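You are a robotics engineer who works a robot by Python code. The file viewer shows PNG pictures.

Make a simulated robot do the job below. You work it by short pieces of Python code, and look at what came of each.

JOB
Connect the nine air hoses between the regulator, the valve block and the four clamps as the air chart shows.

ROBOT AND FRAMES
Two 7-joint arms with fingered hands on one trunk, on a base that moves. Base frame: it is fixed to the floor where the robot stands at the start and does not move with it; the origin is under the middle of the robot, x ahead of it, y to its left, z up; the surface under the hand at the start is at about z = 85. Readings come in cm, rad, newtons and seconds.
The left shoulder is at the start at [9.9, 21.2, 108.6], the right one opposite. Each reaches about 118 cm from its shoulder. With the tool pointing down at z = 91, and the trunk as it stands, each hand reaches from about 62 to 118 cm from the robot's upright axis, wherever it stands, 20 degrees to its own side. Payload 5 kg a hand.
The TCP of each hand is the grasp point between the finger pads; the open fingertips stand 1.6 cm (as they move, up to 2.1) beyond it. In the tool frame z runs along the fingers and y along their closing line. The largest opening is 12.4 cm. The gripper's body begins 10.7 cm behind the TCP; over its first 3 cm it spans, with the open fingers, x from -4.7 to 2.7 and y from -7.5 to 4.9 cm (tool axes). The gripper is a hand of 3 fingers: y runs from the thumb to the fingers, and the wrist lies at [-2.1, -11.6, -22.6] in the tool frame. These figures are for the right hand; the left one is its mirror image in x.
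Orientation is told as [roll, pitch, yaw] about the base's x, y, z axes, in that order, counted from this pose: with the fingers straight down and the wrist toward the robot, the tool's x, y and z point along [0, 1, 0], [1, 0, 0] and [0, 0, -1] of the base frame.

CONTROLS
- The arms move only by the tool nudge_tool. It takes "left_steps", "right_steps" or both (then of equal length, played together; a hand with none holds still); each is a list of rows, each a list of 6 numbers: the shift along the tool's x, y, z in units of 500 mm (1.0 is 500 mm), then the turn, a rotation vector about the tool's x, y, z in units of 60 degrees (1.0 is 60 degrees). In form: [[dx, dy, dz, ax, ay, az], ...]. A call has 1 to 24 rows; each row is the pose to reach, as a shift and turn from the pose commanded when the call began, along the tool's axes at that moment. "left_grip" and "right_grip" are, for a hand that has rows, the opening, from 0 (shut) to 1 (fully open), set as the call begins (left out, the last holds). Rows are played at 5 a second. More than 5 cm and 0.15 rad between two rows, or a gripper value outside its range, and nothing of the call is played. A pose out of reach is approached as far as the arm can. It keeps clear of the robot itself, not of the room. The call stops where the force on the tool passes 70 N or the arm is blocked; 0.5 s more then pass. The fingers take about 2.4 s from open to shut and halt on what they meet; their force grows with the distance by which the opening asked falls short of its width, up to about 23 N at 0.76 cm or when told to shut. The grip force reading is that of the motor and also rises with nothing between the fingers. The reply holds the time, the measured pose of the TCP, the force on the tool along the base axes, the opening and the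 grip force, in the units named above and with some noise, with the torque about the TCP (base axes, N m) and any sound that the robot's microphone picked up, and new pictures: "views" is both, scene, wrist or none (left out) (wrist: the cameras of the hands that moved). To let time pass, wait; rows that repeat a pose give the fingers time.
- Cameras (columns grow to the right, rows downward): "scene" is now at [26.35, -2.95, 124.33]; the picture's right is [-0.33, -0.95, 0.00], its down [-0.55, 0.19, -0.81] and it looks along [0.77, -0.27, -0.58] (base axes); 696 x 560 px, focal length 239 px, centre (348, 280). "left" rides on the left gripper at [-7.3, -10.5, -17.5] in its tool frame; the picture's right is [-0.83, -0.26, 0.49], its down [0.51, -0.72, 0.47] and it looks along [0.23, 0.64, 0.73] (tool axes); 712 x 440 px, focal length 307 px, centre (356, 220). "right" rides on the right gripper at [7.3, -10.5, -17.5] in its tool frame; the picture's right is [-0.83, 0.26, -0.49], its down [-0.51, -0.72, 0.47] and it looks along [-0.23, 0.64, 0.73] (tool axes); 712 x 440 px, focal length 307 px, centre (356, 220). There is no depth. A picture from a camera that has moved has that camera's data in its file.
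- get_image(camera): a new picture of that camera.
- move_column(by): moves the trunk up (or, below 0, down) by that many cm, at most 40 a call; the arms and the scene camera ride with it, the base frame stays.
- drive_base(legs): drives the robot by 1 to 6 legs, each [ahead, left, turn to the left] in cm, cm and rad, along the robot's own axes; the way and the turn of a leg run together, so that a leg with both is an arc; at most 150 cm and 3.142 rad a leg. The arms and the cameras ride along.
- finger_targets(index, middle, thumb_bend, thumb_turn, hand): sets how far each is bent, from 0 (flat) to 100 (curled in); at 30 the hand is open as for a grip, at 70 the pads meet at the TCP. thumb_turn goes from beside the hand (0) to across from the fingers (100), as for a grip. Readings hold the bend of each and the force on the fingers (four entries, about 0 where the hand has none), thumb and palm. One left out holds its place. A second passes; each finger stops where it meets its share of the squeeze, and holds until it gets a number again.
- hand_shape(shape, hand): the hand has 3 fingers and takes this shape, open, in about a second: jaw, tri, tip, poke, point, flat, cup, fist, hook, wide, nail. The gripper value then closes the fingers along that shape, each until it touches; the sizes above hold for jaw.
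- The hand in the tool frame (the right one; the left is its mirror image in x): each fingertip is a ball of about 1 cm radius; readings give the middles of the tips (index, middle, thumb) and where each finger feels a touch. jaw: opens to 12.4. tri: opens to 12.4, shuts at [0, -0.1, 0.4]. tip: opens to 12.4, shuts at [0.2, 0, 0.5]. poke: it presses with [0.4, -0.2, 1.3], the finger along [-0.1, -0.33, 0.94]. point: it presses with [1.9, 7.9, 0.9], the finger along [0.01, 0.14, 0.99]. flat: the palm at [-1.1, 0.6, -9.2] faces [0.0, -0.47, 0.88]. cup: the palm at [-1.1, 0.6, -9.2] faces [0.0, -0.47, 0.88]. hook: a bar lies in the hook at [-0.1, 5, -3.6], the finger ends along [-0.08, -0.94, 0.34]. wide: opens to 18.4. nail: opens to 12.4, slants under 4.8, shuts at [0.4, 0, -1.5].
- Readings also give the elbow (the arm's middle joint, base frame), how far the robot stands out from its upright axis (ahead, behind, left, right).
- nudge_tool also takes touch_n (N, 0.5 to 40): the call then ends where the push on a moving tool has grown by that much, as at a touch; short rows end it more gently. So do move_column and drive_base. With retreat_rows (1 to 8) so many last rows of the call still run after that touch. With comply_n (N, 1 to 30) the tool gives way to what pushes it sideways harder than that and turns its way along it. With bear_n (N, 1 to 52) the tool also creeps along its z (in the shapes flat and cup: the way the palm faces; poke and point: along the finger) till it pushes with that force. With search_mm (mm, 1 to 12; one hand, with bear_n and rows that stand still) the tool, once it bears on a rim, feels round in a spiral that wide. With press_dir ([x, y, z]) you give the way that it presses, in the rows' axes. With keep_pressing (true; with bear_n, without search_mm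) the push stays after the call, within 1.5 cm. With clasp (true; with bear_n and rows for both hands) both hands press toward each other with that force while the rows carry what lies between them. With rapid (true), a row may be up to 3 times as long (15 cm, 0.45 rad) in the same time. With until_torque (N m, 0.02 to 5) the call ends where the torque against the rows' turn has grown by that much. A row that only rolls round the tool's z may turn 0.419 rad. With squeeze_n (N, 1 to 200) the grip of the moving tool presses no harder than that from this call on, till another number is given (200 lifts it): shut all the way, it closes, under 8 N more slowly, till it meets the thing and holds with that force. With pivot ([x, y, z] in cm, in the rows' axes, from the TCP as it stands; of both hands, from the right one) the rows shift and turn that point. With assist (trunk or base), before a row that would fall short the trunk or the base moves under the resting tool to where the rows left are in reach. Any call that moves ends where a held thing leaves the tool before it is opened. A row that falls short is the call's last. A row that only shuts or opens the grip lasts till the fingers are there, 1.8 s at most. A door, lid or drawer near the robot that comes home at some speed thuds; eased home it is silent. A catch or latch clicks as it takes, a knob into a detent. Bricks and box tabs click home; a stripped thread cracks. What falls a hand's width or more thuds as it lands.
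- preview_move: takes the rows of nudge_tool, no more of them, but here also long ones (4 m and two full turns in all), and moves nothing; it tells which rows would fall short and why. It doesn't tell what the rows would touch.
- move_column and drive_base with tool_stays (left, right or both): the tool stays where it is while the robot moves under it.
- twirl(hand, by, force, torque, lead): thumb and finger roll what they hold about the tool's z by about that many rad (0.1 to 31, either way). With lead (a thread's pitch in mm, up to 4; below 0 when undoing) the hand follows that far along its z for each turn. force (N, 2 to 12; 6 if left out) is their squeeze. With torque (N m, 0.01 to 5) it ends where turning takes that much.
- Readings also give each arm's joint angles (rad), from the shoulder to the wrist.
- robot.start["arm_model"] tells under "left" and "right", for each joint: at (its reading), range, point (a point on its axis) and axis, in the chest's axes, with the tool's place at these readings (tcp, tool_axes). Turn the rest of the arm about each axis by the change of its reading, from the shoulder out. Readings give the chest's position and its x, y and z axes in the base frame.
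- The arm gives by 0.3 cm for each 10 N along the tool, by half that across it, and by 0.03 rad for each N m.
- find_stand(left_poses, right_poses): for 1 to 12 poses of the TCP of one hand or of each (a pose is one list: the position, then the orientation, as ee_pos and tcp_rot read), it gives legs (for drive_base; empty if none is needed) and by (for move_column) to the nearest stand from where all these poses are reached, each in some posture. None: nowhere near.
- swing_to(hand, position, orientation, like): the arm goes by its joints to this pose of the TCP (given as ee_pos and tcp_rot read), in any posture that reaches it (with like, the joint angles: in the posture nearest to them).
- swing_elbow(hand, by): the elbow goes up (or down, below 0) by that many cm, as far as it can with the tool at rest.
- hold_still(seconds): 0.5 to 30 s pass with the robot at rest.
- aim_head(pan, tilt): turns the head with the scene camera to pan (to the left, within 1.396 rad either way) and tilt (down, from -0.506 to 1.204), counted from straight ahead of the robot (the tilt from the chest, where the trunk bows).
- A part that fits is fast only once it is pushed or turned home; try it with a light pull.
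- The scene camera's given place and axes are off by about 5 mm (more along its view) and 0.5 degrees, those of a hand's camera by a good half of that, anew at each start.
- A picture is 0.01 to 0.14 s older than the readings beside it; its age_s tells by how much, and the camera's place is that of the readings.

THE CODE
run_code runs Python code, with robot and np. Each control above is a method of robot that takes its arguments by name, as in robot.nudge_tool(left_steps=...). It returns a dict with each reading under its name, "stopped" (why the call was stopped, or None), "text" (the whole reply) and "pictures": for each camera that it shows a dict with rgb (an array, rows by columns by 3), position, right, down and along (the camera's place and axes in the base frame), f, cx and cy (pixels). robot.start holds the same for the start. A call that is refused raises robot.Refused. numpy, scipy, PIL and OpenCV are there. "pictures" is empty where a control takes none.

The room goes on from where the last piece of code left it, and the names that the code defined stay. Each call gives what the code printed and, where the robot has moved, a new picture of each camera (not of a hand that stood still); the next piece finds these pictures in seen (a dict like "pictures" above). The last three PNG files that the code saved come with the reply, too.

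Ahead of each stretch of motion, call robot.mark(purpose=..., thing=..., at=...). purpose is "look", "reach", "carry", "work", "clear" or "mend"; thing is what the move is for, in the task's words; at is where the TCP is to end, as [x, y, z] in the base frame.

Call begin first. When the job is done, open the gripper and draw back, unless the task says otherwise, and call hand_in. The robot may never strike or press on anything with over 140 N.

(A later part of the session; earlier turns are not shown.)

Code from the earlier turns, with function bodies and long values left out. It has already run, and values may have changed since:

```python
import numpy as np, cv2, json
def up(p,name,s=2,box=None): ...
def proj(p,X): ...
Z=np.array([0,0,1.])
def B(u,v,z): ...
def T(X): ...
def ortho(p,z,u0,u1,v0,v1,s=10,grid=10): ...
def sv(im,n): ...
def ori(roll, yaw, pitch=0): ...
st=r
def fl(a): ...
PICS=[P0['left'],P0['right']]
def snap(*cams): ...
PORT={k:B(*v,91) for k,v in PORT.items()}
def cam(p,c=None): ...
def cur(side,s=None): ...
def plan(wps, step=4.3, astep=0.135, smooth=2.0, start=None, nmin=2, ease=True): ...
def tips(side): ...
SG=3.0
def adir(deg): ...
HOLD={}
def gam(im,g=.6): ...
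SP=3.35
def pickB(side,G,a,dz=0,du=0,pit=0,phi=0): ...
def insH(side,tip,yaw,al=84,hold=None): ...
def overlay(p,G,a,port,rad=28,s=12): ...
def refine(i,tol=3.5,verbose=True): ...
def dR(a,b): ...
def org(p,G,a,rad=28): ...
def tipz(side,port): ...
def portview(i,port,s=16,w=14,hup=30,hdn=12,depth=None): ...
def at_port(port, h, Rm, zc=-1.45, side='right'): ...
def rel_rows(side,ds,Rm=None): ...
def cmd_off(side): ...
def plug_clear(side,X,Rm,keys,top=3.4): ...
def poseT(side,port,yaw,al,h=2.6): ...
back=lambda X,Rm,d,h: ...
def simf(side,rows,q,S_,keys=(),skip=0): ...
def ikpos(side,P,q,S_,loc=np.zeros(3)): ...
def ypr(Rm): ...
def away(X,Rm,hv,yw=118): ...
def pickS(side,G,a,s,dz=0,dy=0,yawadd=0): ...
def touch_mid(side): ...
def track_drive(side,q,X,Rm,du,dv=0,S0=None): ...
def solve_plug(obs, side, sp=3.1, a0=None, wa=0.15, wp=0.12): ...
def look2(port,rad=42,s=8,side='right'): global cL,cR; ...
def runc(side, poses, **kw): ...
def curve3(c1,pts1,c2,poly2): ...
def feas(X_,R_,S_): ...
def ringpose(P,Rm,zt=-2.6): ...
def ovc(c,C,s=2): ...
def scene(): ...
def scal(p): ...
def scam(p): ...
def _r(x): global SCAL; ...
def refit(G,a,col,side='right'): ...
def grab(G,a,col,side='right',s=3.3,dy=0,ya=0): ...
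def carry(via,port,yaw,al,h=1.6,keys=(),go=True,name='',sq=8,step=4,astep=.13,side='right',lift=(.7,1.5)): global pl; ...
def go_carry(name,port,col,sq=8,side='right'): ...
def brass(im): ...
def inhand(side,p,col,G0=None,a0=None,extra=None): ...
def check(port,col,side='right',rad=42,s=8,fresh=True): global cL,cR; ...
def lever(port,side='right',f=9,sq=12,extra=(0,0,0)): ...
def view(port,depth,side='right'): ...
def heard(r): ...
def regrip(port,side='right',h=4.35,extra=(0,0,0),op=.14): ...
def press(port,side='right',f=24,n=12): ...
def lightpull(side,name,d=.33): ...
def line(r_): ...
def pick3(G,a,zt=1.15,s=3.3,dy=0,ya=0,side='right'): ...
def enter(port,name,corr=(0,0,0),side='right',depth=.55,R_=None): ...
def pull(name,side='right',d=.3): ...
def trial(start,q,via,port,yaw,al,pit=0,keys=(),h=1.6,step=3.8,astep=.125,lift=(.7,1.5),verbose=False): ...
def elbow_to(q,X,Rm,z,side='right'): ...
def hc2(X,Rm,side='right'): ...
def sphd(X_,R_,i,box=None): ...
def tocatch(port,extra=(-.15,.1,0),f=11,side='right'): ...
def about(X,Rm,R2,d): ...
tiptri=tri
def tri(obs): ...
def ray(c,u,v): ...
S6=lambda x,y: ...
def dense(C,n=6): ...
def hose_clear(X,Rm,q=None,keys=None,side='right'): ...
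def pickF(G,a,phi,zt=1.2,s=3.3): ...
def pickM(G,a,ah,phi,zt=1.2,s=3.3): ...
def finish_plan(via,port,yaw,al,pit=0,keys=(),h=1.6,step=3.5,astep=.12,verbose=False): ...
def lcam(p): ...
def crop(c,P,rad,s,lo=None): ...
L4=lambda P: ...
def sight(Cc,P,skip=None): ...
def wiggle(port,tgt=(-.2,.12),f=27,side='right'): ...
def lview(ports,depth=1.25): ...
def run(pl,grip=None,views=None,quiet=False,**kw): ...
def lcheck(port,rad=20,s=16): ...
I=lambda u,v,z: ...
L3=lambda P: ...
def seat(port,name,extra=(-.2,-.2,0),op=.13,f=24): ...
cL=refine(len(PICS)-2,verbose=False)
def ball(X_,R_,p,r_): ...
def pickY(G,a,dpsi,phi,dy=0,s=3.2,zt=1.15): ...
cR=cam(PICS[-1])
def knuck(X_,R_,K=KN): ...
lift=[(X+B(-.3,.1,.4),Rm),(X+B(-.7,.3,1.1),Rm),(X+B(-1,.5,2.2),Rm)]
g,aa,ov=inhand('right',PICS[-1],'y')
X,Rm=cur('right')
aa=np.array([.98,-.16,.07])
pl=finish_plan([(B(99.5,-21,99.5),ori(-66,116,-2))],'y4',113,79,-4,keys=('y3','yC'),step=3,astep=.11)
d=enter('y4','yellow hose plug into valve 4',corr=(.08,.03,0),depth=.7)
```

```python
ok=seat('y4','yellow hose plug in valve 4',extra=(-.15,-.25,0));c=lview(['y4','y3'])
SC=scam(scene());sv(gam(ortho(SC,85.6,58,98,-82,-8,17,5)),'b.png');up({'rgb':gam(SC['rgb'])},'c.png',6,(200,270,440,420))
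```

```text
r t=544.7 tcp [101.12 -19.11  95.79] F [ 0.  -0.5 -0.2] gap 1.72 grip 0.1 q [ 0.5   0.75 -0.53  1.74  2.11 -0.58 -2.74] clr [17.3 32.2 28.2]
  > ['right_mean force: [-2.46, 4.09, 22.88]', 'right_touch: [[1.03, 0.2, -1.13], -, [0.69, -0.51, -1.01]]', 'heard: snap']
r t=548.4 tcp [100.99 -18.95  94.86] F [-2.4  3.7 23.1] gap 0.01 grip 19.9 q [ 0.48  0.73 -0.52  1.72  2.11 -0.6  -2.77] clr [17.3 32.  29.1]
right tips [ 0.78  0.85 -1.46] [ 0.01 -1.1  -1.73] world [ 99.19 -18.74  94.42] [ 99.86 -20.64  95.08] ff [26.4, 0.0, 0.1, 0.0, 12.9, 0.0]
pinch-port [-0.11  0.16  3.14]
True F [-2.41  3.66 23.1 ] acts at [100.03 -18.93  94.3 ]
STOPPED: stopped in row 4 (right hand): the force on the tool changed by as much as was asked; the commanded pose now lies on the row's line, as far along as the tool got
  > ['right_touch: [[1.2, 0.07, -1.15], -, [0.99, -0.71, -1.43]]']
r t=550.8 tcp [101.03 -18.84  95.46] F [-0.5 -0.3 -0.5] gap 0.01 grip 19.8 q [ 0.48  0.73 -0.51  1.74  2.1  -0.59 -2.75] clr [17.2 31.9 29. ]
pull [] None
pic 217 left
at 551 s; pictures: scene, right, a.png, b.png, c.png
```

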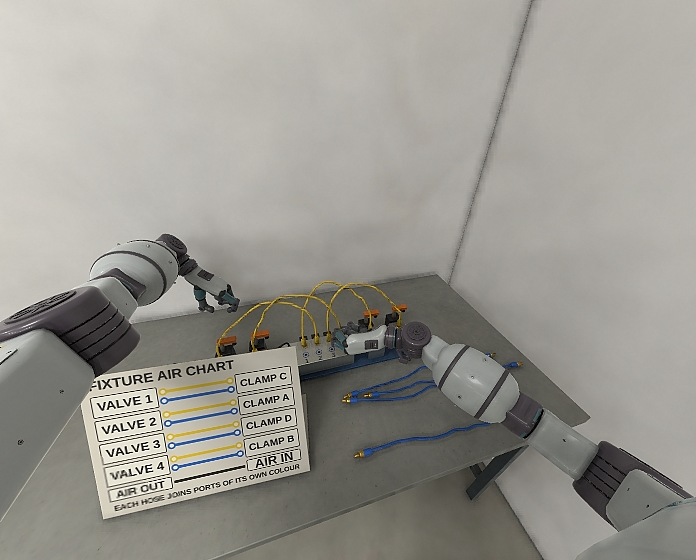

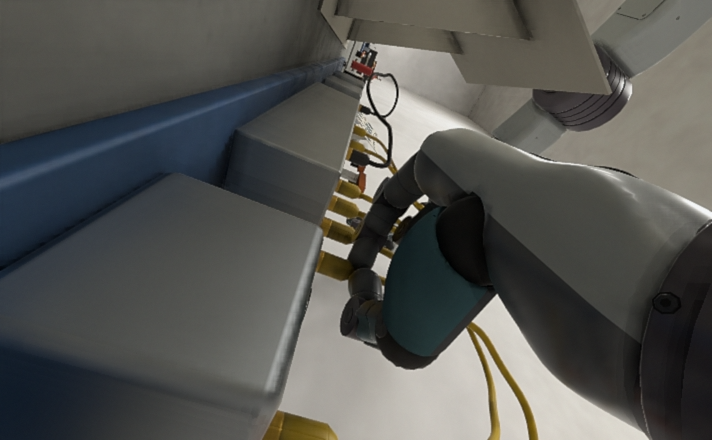

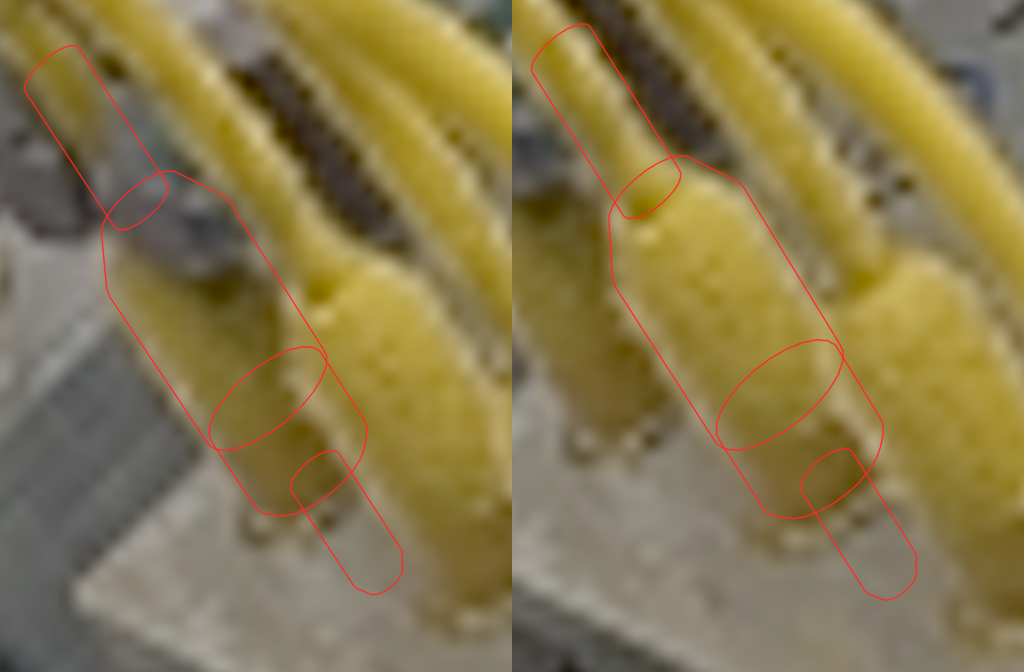

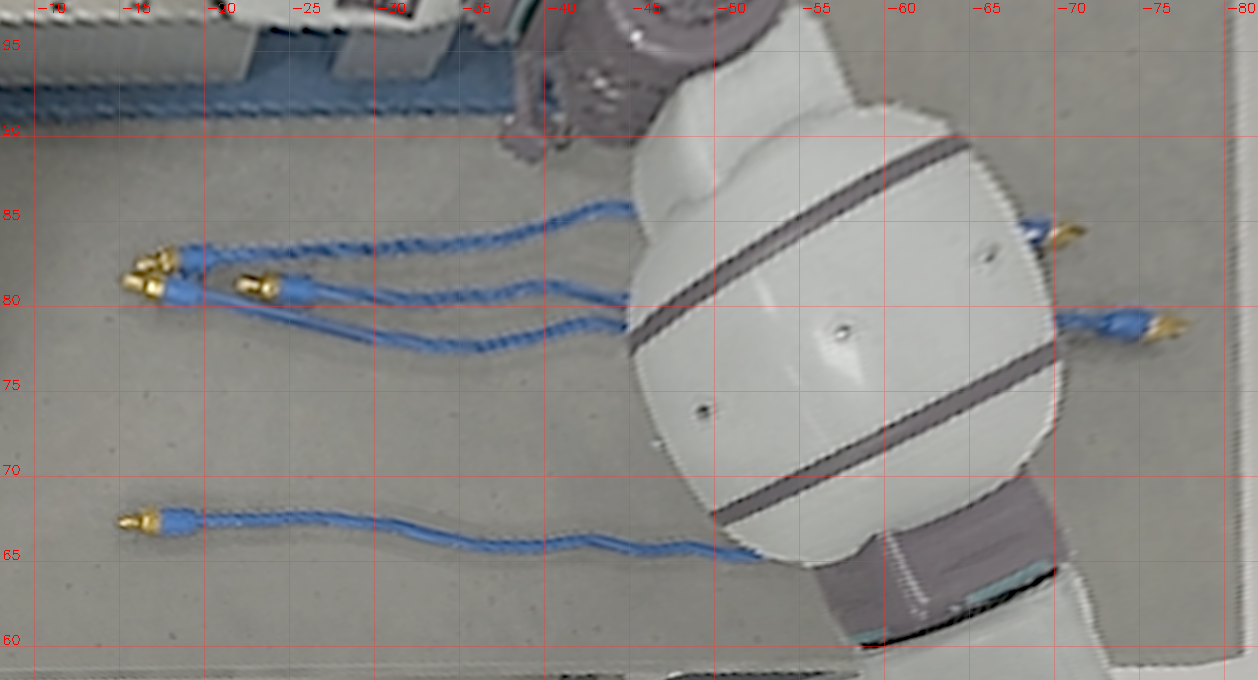

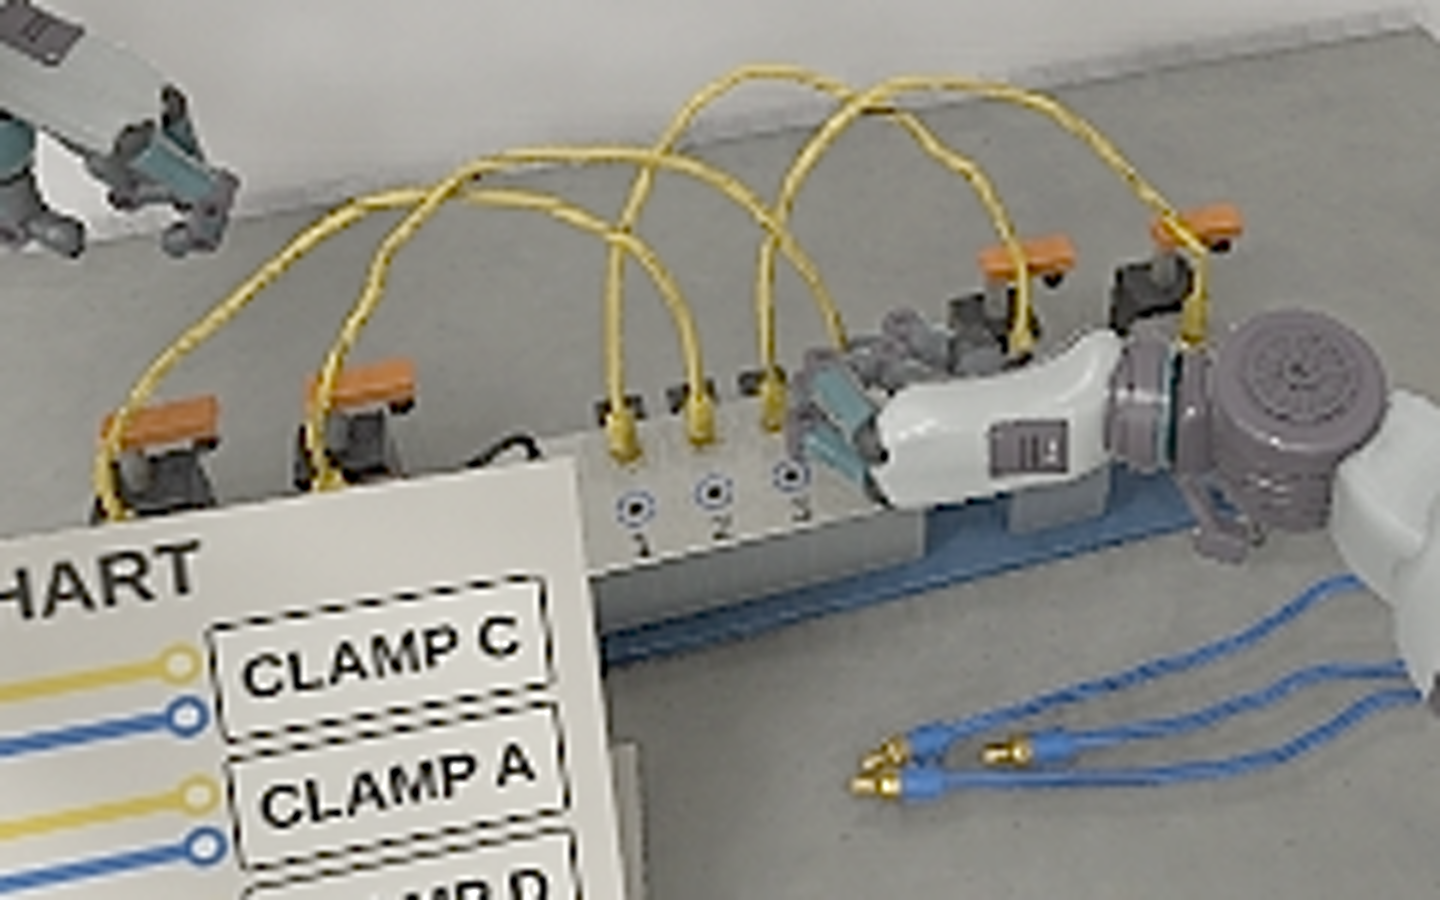

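```python
G,a=B(66,-67,85.75),adir(-85)
X,Rm=cur('right');hv=pickB('right',G,a,5)
w=[back(X,Rm,1.5,.4),back(X,Rm,4.5,2.5),(B(88,-29,101),ori(-52,122)),(B(76,-52,98),ori(-15,160)),(hv[0]+B(1,1.5,2.5),hv[1]),hv]
plA=plan({'right':w});s1=simf('right',plA['right'],np.array(st['right_joint angles']),st,('y3','yC','yD'),1);print(s1,min(hose_clear(*x,keys=('y1','y3')) for x in plA['right'][2:]))
pk=pickS('right',G,a,3.3);pk=(np.r_[pk[0][:2],84.5],pk[1]);q2=simf('right',[((hv[0]+pk[0])/2,pk[1]),pk],s1['q'],st);print(q2)
HOLD['right']=(np.array([.7,-.25,-1.1]),np.array([.99,-.1,0]))
viaC=[(B(69,-61,96),ori(-2,135)),(B(80,-48,101),ori(-12,74)),(B(91,-35,101),ori(-55,64))]
for yw in(64,68): p_,s_=trial(pk,q2['q'],viaC,'bC',yw,81,keys=('yC','y4','yD'),astep=.11);print(min(hose_clear(*x,keys=('y1','y3')) for x in p_['right']))
if s1['bad']==0 and s1['cl'][2]>3:
    robot.mark(purpose='clear',thing='yellow hose plug in valve 4',at=fl(w[1][0]))
    run({'right':[(X,Rm)]*2+plA['right'][:3]},grip={'right':.14},quiet=True)
    robot.mark(purpose='reach',thing='blue hose for clamp C, right plug',at=fl(hv[0]))
    r=run({'right':plA['right'][3:]},grip={'right':.2})
    G,a=refit(G,a,'b')
    snap('left');c=refine(len(PICS)-1,verbose=False);sv(np.hstack([portview(c,k,depth=1.25) for k in('y4','y2','IN')]),'b.png')
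```

```text
{'q': array([ 0.65,  1.46, -0.88,  1.8 ,  1.52, -1.81, -2.9 ]), 'mg': np.float64(0.1), 'cl': array([15.8, 33. , 12. ]), 'dq': np.float64(0.15), 'bad': 0, 'hb': 5.4, 'pc': np.float64(4.6), 'n': 19, 'elb': array([ 38., -73., 130.])} (5.3, 9)
{'q': array([ 0.63,  1.4 , -0.92,  1.74,  1.46, -1.75, -2.92]), 'mg': np.float64(0.09), 'cl': array([54. , 55.7, 12.3]), 'dq': np.float64(0.03), 'bad': 0, 'hb': 1.3, 'pc': 9, 'n': 2, 'elb': array([ 39., -73., 127.])}
{'q': array([ 0.4 ,  0.88, -0.72,  2.06, -0.6 , -0.63, -0.05]), 'mg': np.float64(0.09), 'cl': array([18.7, 26. , 11. ]), 'dq': np.float64(0.32), 'bad': 0, 'hb': 3.8, 'pc': np.float64(1.9), 'n': 34, 'elb': array([ 41., -62., 105.])} | seated hb 1.4 pc 1.6 cl [19.2 25.7 24.6] hchart 18.7
(2.0, 0)
{'q': array([ 0.39,  0.9 , -0.69,  2.05, -0.58, -0.53, -0.06]), 'mg': np.float64(0.09), 'cl': array([19. , 27.5, 11. ]), 'dq': np.float64(0.31), 'bad': 0, 'hb': 3.8, 'pc': np.float64(2.0), 'n': 35, 'elb': array([ 41., -62., 106.])} | seated hb 1.4 pc 1.7 cl [19.5 27.2 23.9] hchart 19.0
(2.1, 0)
r t=557.3 tcp [ 65.71 -66.17  89.49] F [-0.1  0.3 -0.1] gap 2.35 grip 0.0 q [ 0.62  1.46 -0.85  1.8   1.52 -1.81 -2.9 ] clr [54.  56.1 12. ]
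pic 218 right
plug [ 65.71 -67.28  85.75] dir -89.8 score 2.32
pic 219 left
at 557 s; pictures: scene, right, a.png, b.png
```

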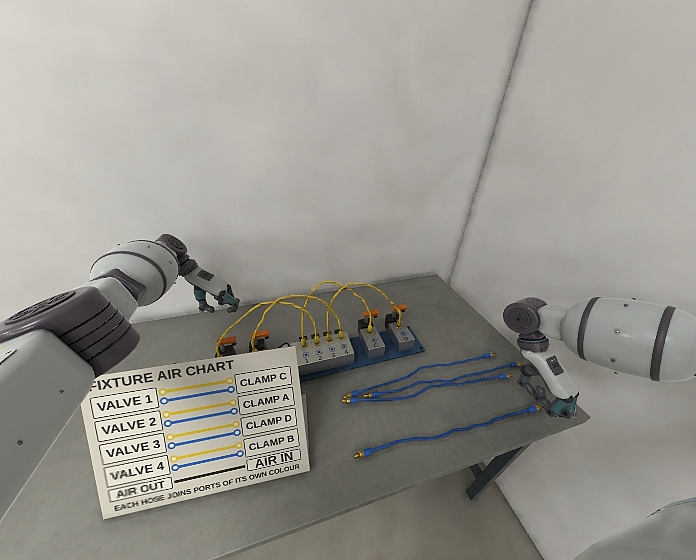

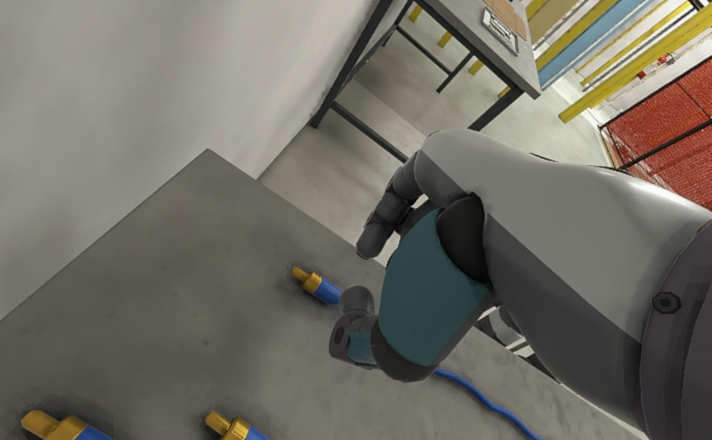

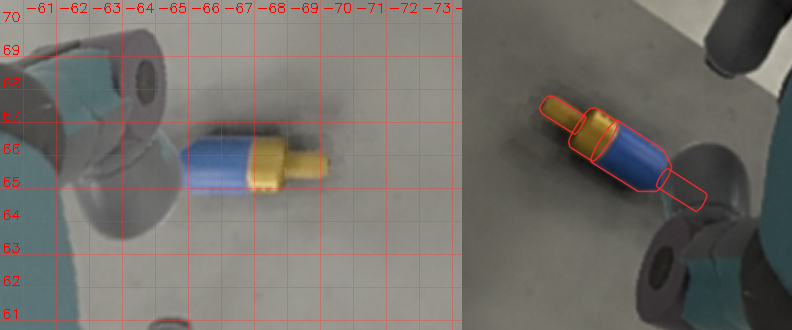

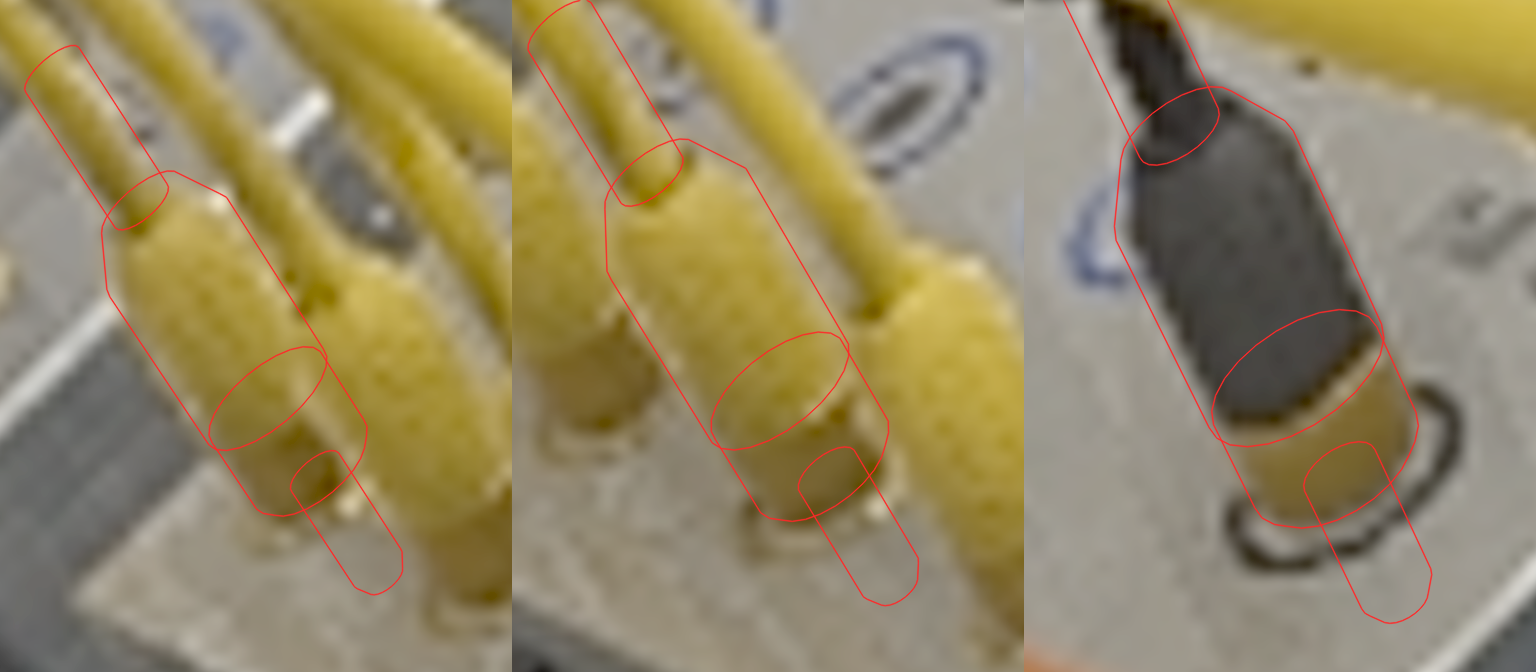

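```python
p=scene();up(p,'b.png',2)
sv(gam(ortho(scam(p),85.3,55,110,-90,30,10,10),.8),'c.png')
G,a=refit(G,a,'b')
print(T(cur('right')[0]),st['right_joint angles'])
```

```text
pic 220 right
plug [ 65.71 -67.28  85.75] dir -89.8 score 2.40
[ 65.71 -66.17  89.49] [0.623, 1.457, -0.85, 1.805, 1.52, -1.808, -2.899]
at 557 s; pictures: b.png, c.png, a.png
```

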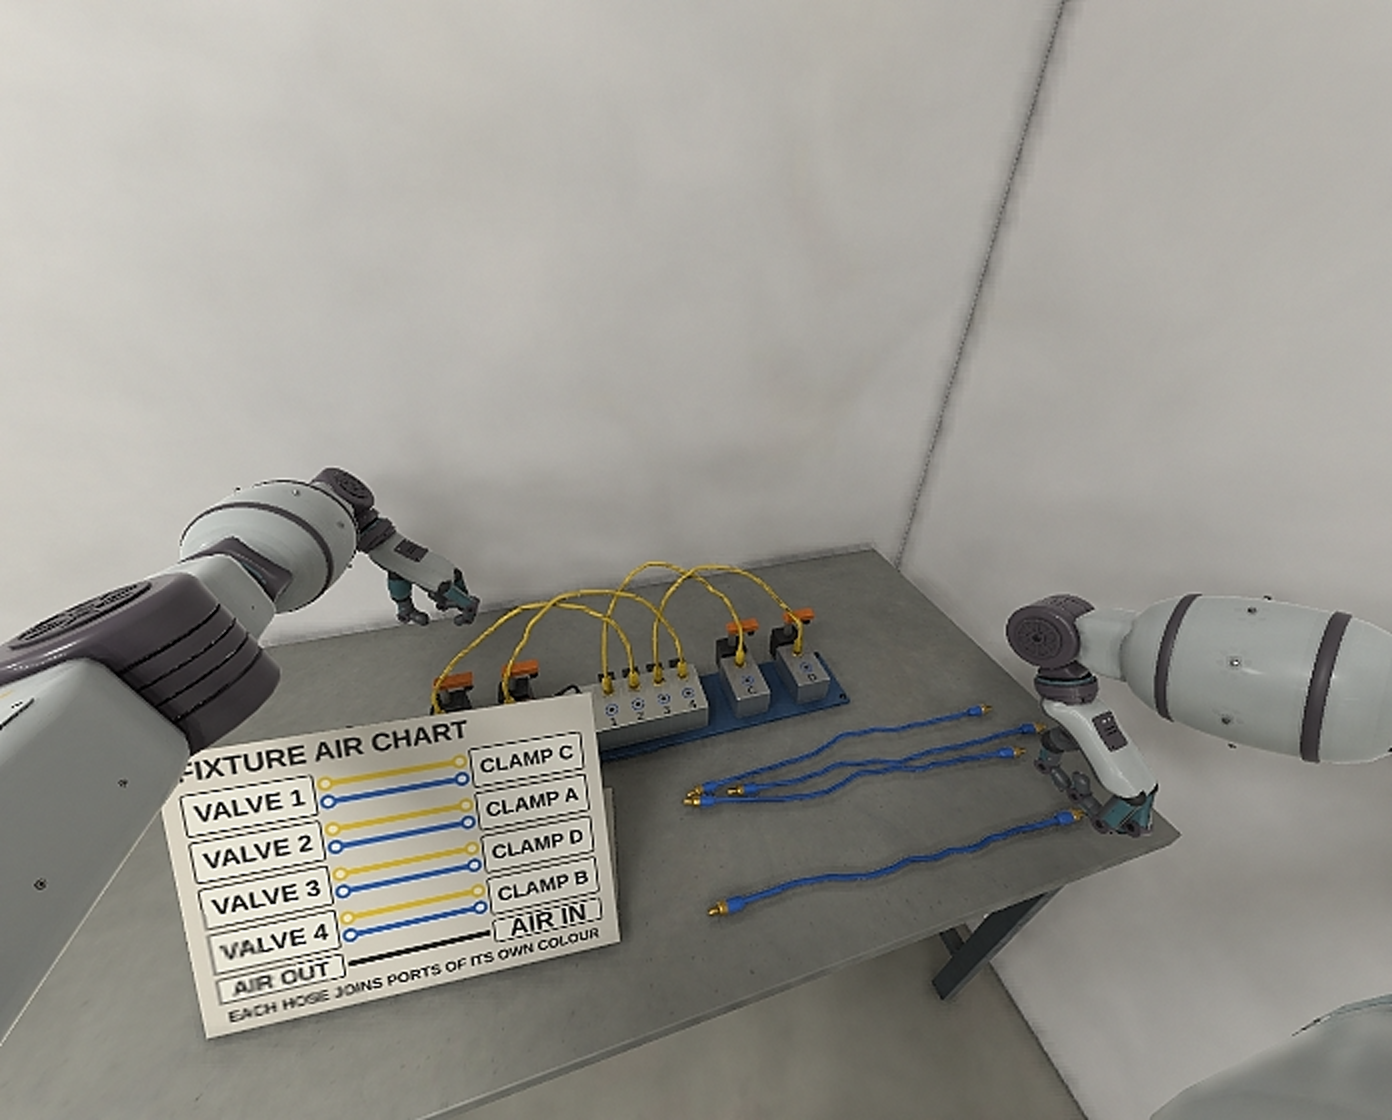

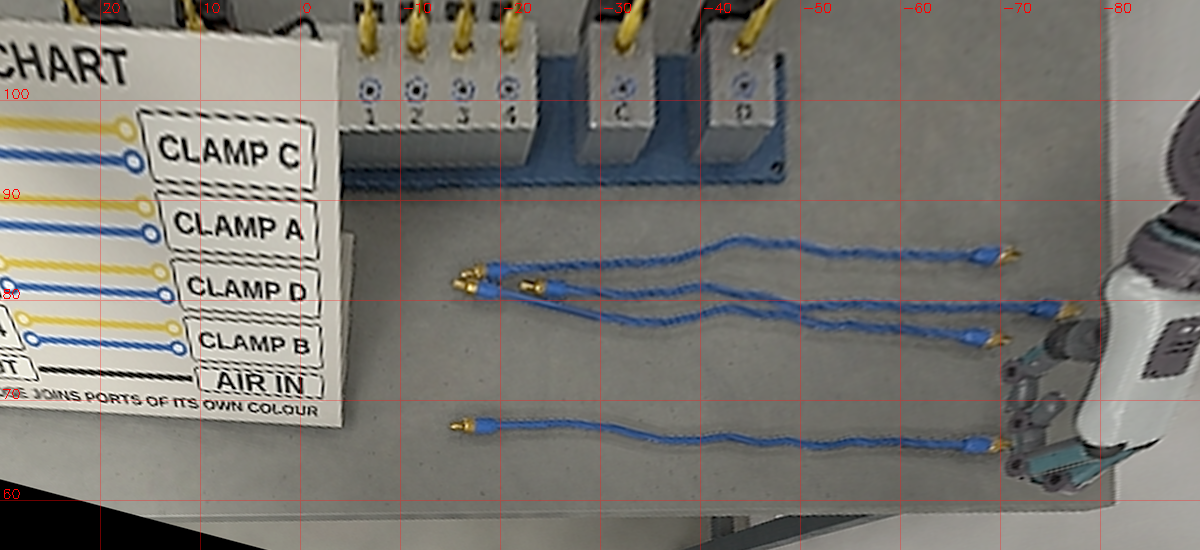

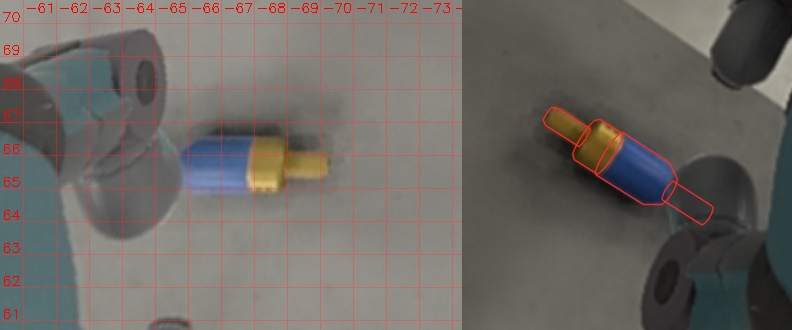

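```python
pk=pickS('right',G,a,3.3)
robot.mark(purpose='reach',thing='blue hose 1 (valve 1 to clamp C), right plug',at=fl(np.r_[pk[0][:2],84.85]))
r=grab(G,a,'b')
q=np.array(st['right_joint angles'])
print(HOLD['right'])
pl,s_=trial(cur('right'),q,viaC,'bC',66,81,keys=('yC','y4','yD'),astep=.11)
```

```text
down [ 65.63 -66.54  84.42] [-1.1, -2.0, 4.7] [[1.01, 1.57, -0.5], None, None]
  > ['right_mean force: [-0.88, -0.39, 2.61]', 'right_touch: [[0.71, 0.59, -1.13], -, [0.31, -0.89, -1.35]]']
r t=560.2 tcp [ 65.68 -66.53  84.42] F [-0.8 -0.2  1.3] gap 1.01 grip 5.2 q [ 0.59  1.4  -0.87  1.72  1.5  -1.75 -2.86] clr [55.  55.8 12.3]
right tips [ 0.65  1.24 -1.49] [ 0.19 -1.67 -1.67] world [ 64.44 -67.18  85.91] [ 67.35 -66.71  86.1 ] ff [4.5, 0.0, 0.0, 0.0, 3.4, 0.0]
(array([ 0.7 , -0.25, -1.1 ]), array([ 0.99, -0.1 ,  0.  ]))
{'q': array([ 0.36,  0.86, -0.65,  2.06, -0.56, -0.56, -0.12]), 'mg': np.float64(0.14), 'cl': array([18.8, 26.6, 10.9]), 'dq': np.float64(0.31), 'bad': 0, 'hb': 3.8, 'pc': np.float64(1.9), 'n': 34, 'elb': array([ 40., -61., 104.])} | seated hb 1.4 pc 1.6 cl [19.3 26.4 25.1] hchart 18.8
at 560 s; pictures: scene, right
```

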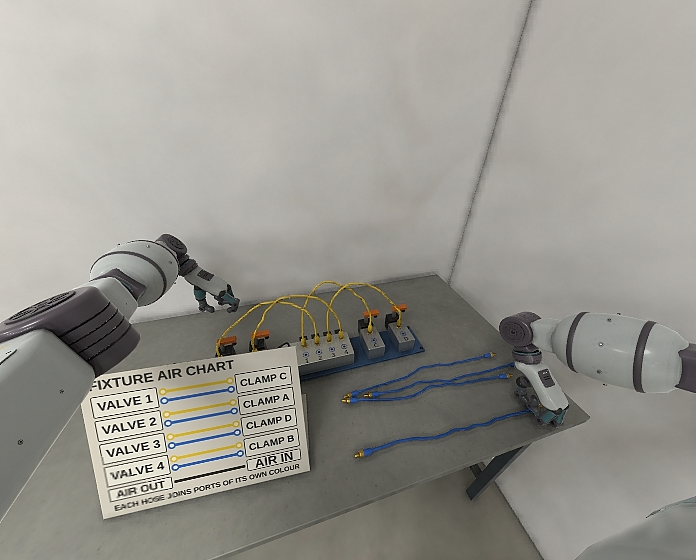

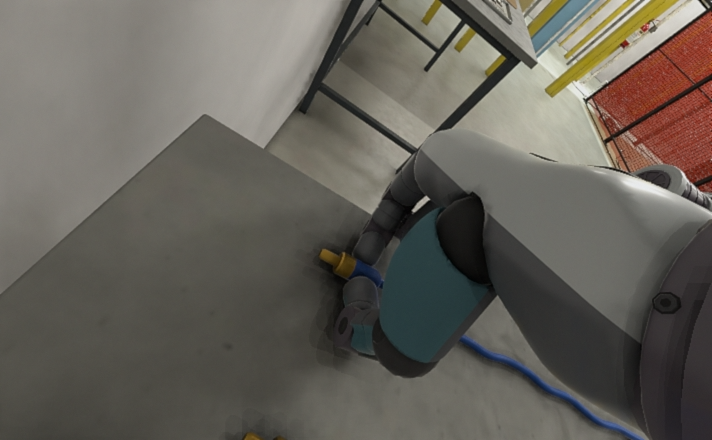

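```python
robot.mark(purpose='carry',thing='blue hose 1 to clamp C blue port',at=fl(pl['right'][-1][0]))
r=run({'right':pl['right'][:3]},grip={'right':0},squeeze_n=11)
tm=touch_mid('right');print(tm)
if tm is not None and tm[2]>-1.5:
    rest=pl['right'][3:]
    for i in range(0,len(rest),24):
        r=run({'right':rest[i:i+24]})
        if r['stopped']: break
    check('bC','b')
```

```text
> ['right_touch: [[0.48, 0.61, -1.31], -, [0.3, -0.87, -1.38]]']
r t=561.8 tcp [ 65.55 -66.43  86.84] F [ 0.4 -0.1 -0.4] gap 0.83 grip 11.0 q [ 0.6   1.43 -0.85  1.76  1.52 -1.77 -2.85] clr [54.9 56.  12. ]
[ 0.39 -0.13 -1.34]
  > ['right_touch: [[0.51, 0.52, -1.34], -, [0.32, -0.82, -1.41]]']
r t=567.1 tcp [ 88.94 -37.51 100.91] F [ 0.8 -0.8 -0.2] gap 0.73 grip 10.9 q [ 0.55  1.34 -0.7   2.28  0.51 -0.65 -0.22] clr [24.  38.8 13.4]
  > ['right_touch: [[0.52, 0.47, -1.3], -, [0.35, -0.75, -1.43]]']
r t=569.2 tcp [ 98.25 -30.09  96.06] F [-0.3  0.2  0.2] gap 0.72 grip 11.0 q [ 0.34  0.84 -0.62  2.05 -0.56 -0.54 -0.15] clr [19.  26.6 25.1]
pic 221 left
pic 222 right
inhand G [ 0.79 -0.42 -1.15] a [ 0.99 -0.12  0.05] tip [ 3.76 -0.79 -0.99] touch [ 0.43 -0.14 -1.36] cost 3.88
own tip-port [ 0.19 -0.16  1.43] [-0.13 -0.08 -0.99]
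at 569 s; pictures: scene, right, a.png, b.png
```

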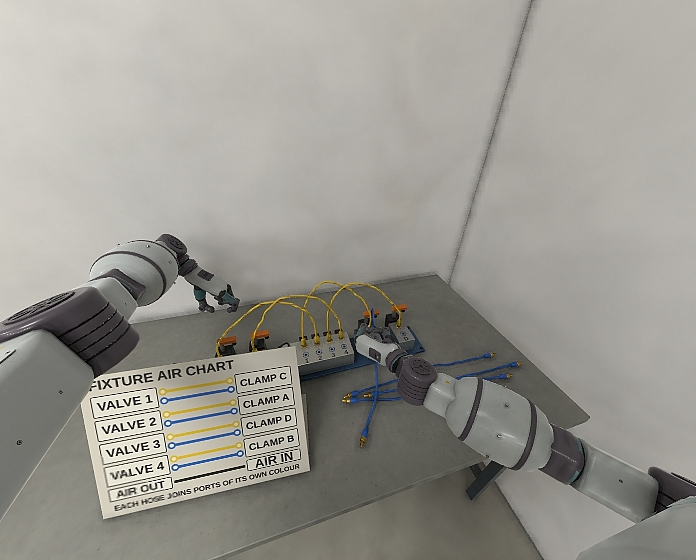

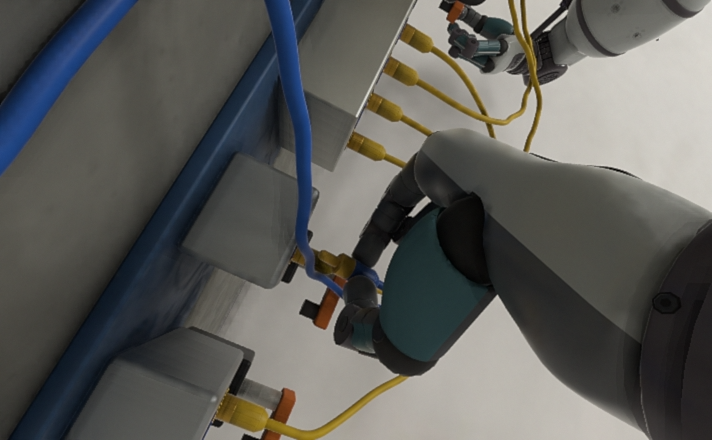

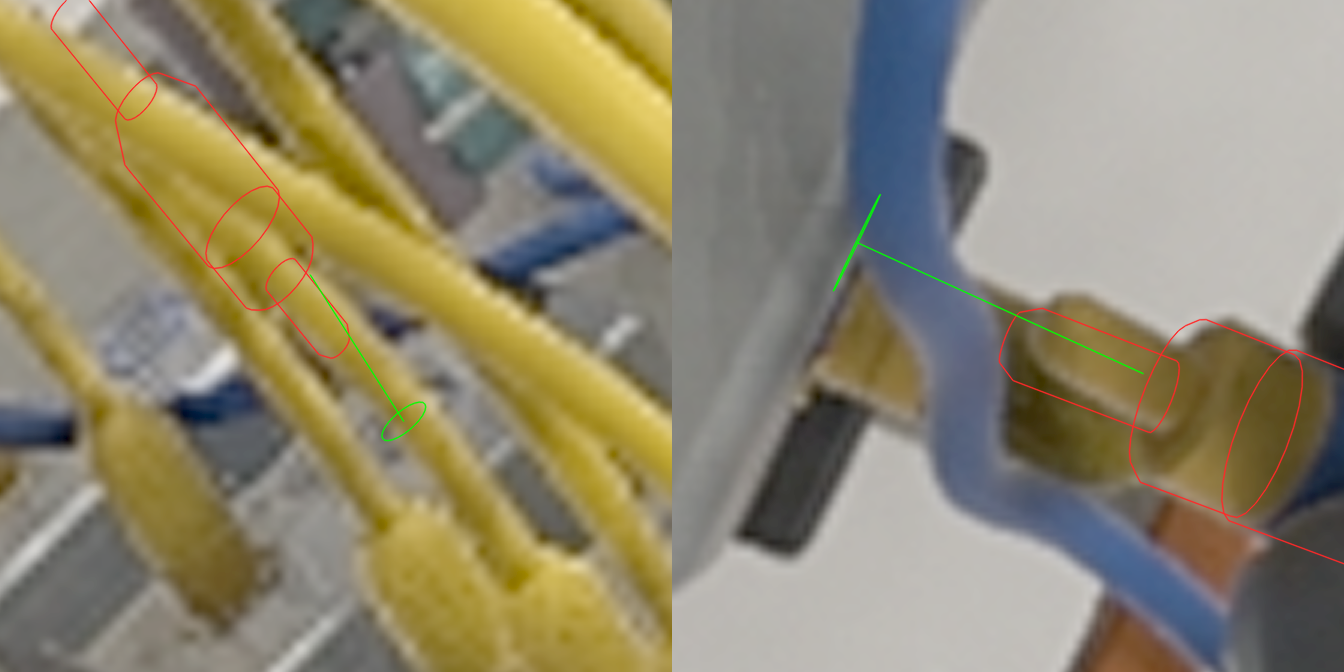

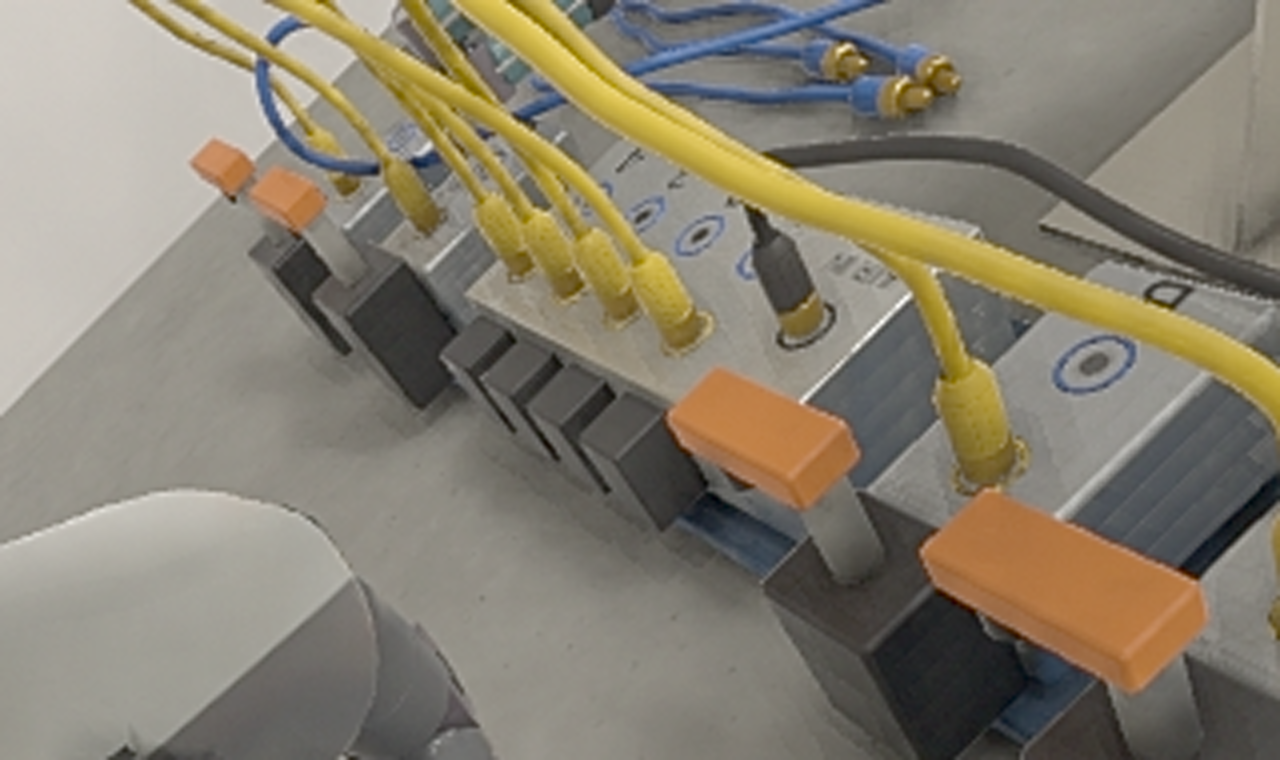

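```python
X,Rm=cur('right');g,aa=HOLD['right'];tip=X+Rm@(g+aa*SG)
sv(np.hstack([crop(cL,tip,42,8),crop(cR,tip,42,8)]),'a.png')
print(T(cR['position']),T(cL['position']), T(cR['position']-tip))
print(SG,SP)
```

```text
[ 76.74 -32.69  91.38] [112.98  31.52 114.2 ] [-19.79  -2.49  -1.1 ]
3.0 3.35
at 569 s; pictures: a.png
```

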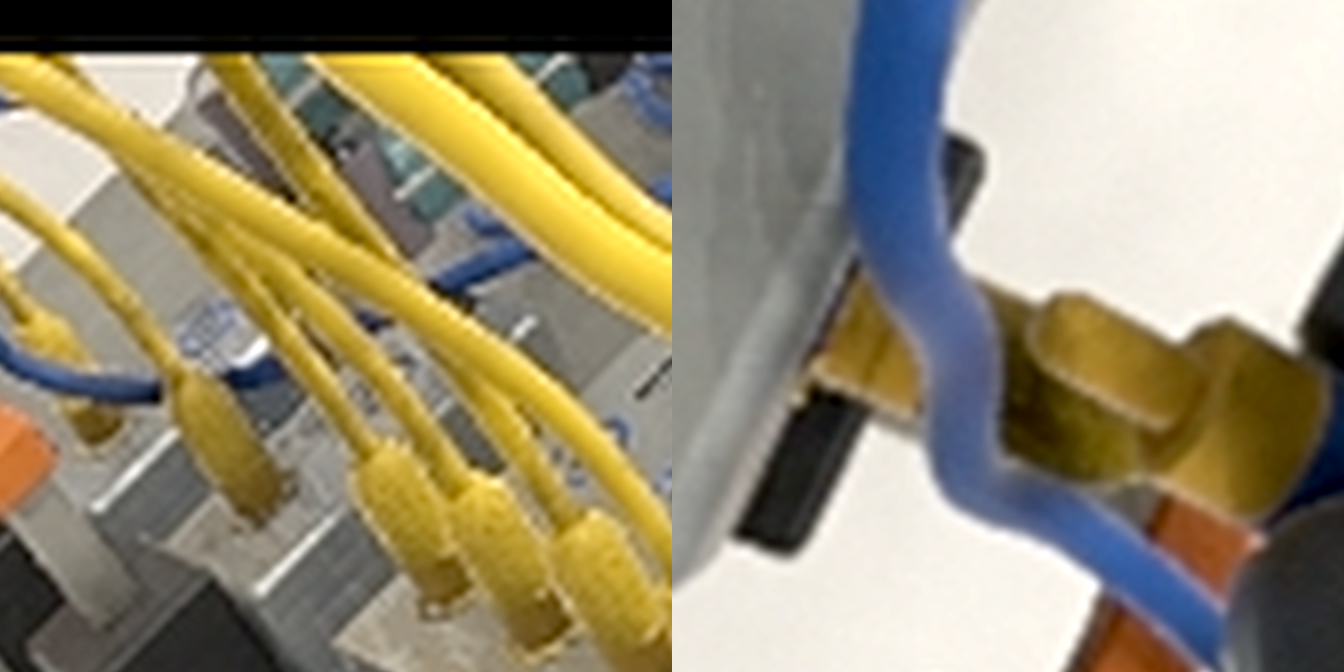

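```python
pxc=lambda c,P,xy,rad=42,s=8,off=0:proj(c,P)-rad+(np.array(xy,float)-[off,0])/s
pL=[pxc(cL,tip,x) for x in [(0,345),(60,385),(150,392),(260,372),(370,320),(470,275),(530,255)]]
pR=[pxc(cR,tip,x,off=672) for x in [(1230,660),(1100,545),(990,500),(955,440),(960,360),(905,260),(895,120),(905,0)]]+[np.array([302,150]),np.array([280,30])]
H_=curve3(cL,pL,cR,pR)
obs=[(cR,pxc(cR,tip,(1050,326),off=672),0),(cR,pxc(cR,tip,(1182,387),off=672),1.3),(cR,pxc(cR,tip,(1250,417),off=672),1.85)]
t_,a_=solve_plug(obs,'right',sp=3.3,wa=.25,wp=.15);print(T(t_-PORT['bC']),T(a_))
sv(overlay(cR,t_-a_*SG,a_,PORT['bC'],42,8),'a.png')
```

```text
[102.8 -31.6  96.6] 6.8
[102.2 -31.3  95.5] 0.2
[100.7 -31.1  94.2] 0.2
[ 98.3 -31.1  92.8] 0.2
[ 95.5 -30.6  92.1] 0.3
[ 93.  -30.2  91.3] 0.0
[ 91.8 -29.6  90.9] 0.1
cost 2.7 tool tip [ 3.55 -0.68 -1.23] a [ 0.99 -0.11  0.01]
[0.05 0.02 1.67] [-0.17 -0.05 -0.98]
at 569 s; pictures: a.png
```

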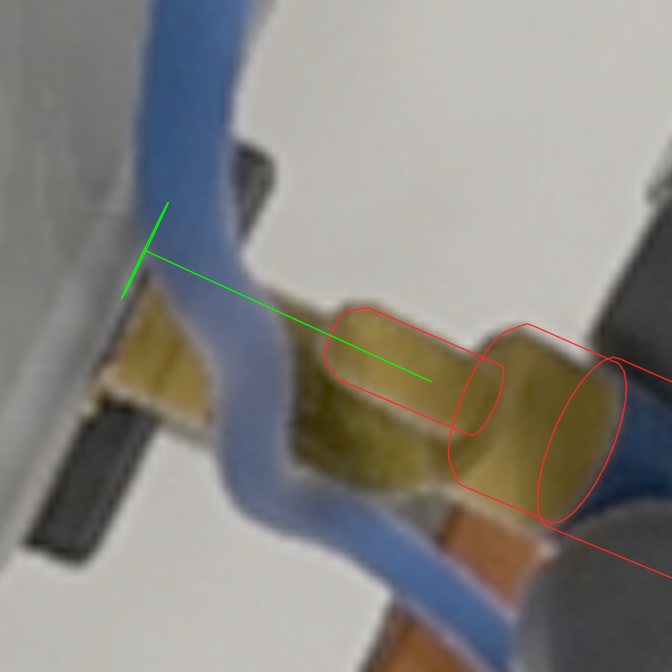

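```python
HOLD['right']=(Rm.T@(t_-a_*SG-X),Rm.T@a_)
W=[(B(93.8,-30,99.5),ori(-81,66,6)),(B(92.5,-24.8,100),ori(-81,70,18)),(B(95.8,-24.6,97.8),ori(-81,68,14))]
pl=plan({'right':W},step=2.6,astep=.1)
q=np.array(st['right_joint angles']);s_=simf('right',pl['right'],q,st,('yC','y4','y3'));print(s_,[hose_clear(*x) for x in pl['right']])
if s_['hb']>1 and s_['pc']>.8 and not s_['bad']:
    robot.mark(purpose='mend',thing='blue hose 1: move its curl off the port of clamp C',at=fl(W[-1][0]))
    r=run(pl);snap('left','right');cL=refine(len(PICS)-2,verbose=False);cR=cam(PICS[-1]);up({'rgb':gam(cL['rgb'])},'b.png',4,(200,0,520,190))
```

```text
{'q': array([ 0.52,  0.86, -0.84,  2.17, -0.32, -0.82, -0.48]), 'mg': np.float64(0.26), 'cl': array([11.9, 21.6, 21.8]), 'dq': np.float64(0.11), 'bad': 0, 'hb': 4.1, 'pc': np.float64(2.4), 'n': 8, 'elb': array([ 45., -61., 105.])} [(2.4, 0), (3.8, 0), (5.8, 0), (7.5, 0), (8.9, 0), (7.7, 6), (6.2, 6), (5.6, 2)]
  > ['right_touch: [[0.5, 0.52, -1.32], -, [0.27, -0.89, -1.42]]']
r t=571.2 tcp [ 95.71 -24.8   97.65] F [-0.2 -0.2 -0.1] gap 0.72 grip 11.2 q [ 0.51  0.86 -0.83  2.17 -0.31 -0.81 -0.48] clr [12.8 22.  24.8]
pic 223 left
pic 224 right
at 571 s; pictures: scene, right, b.png
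```

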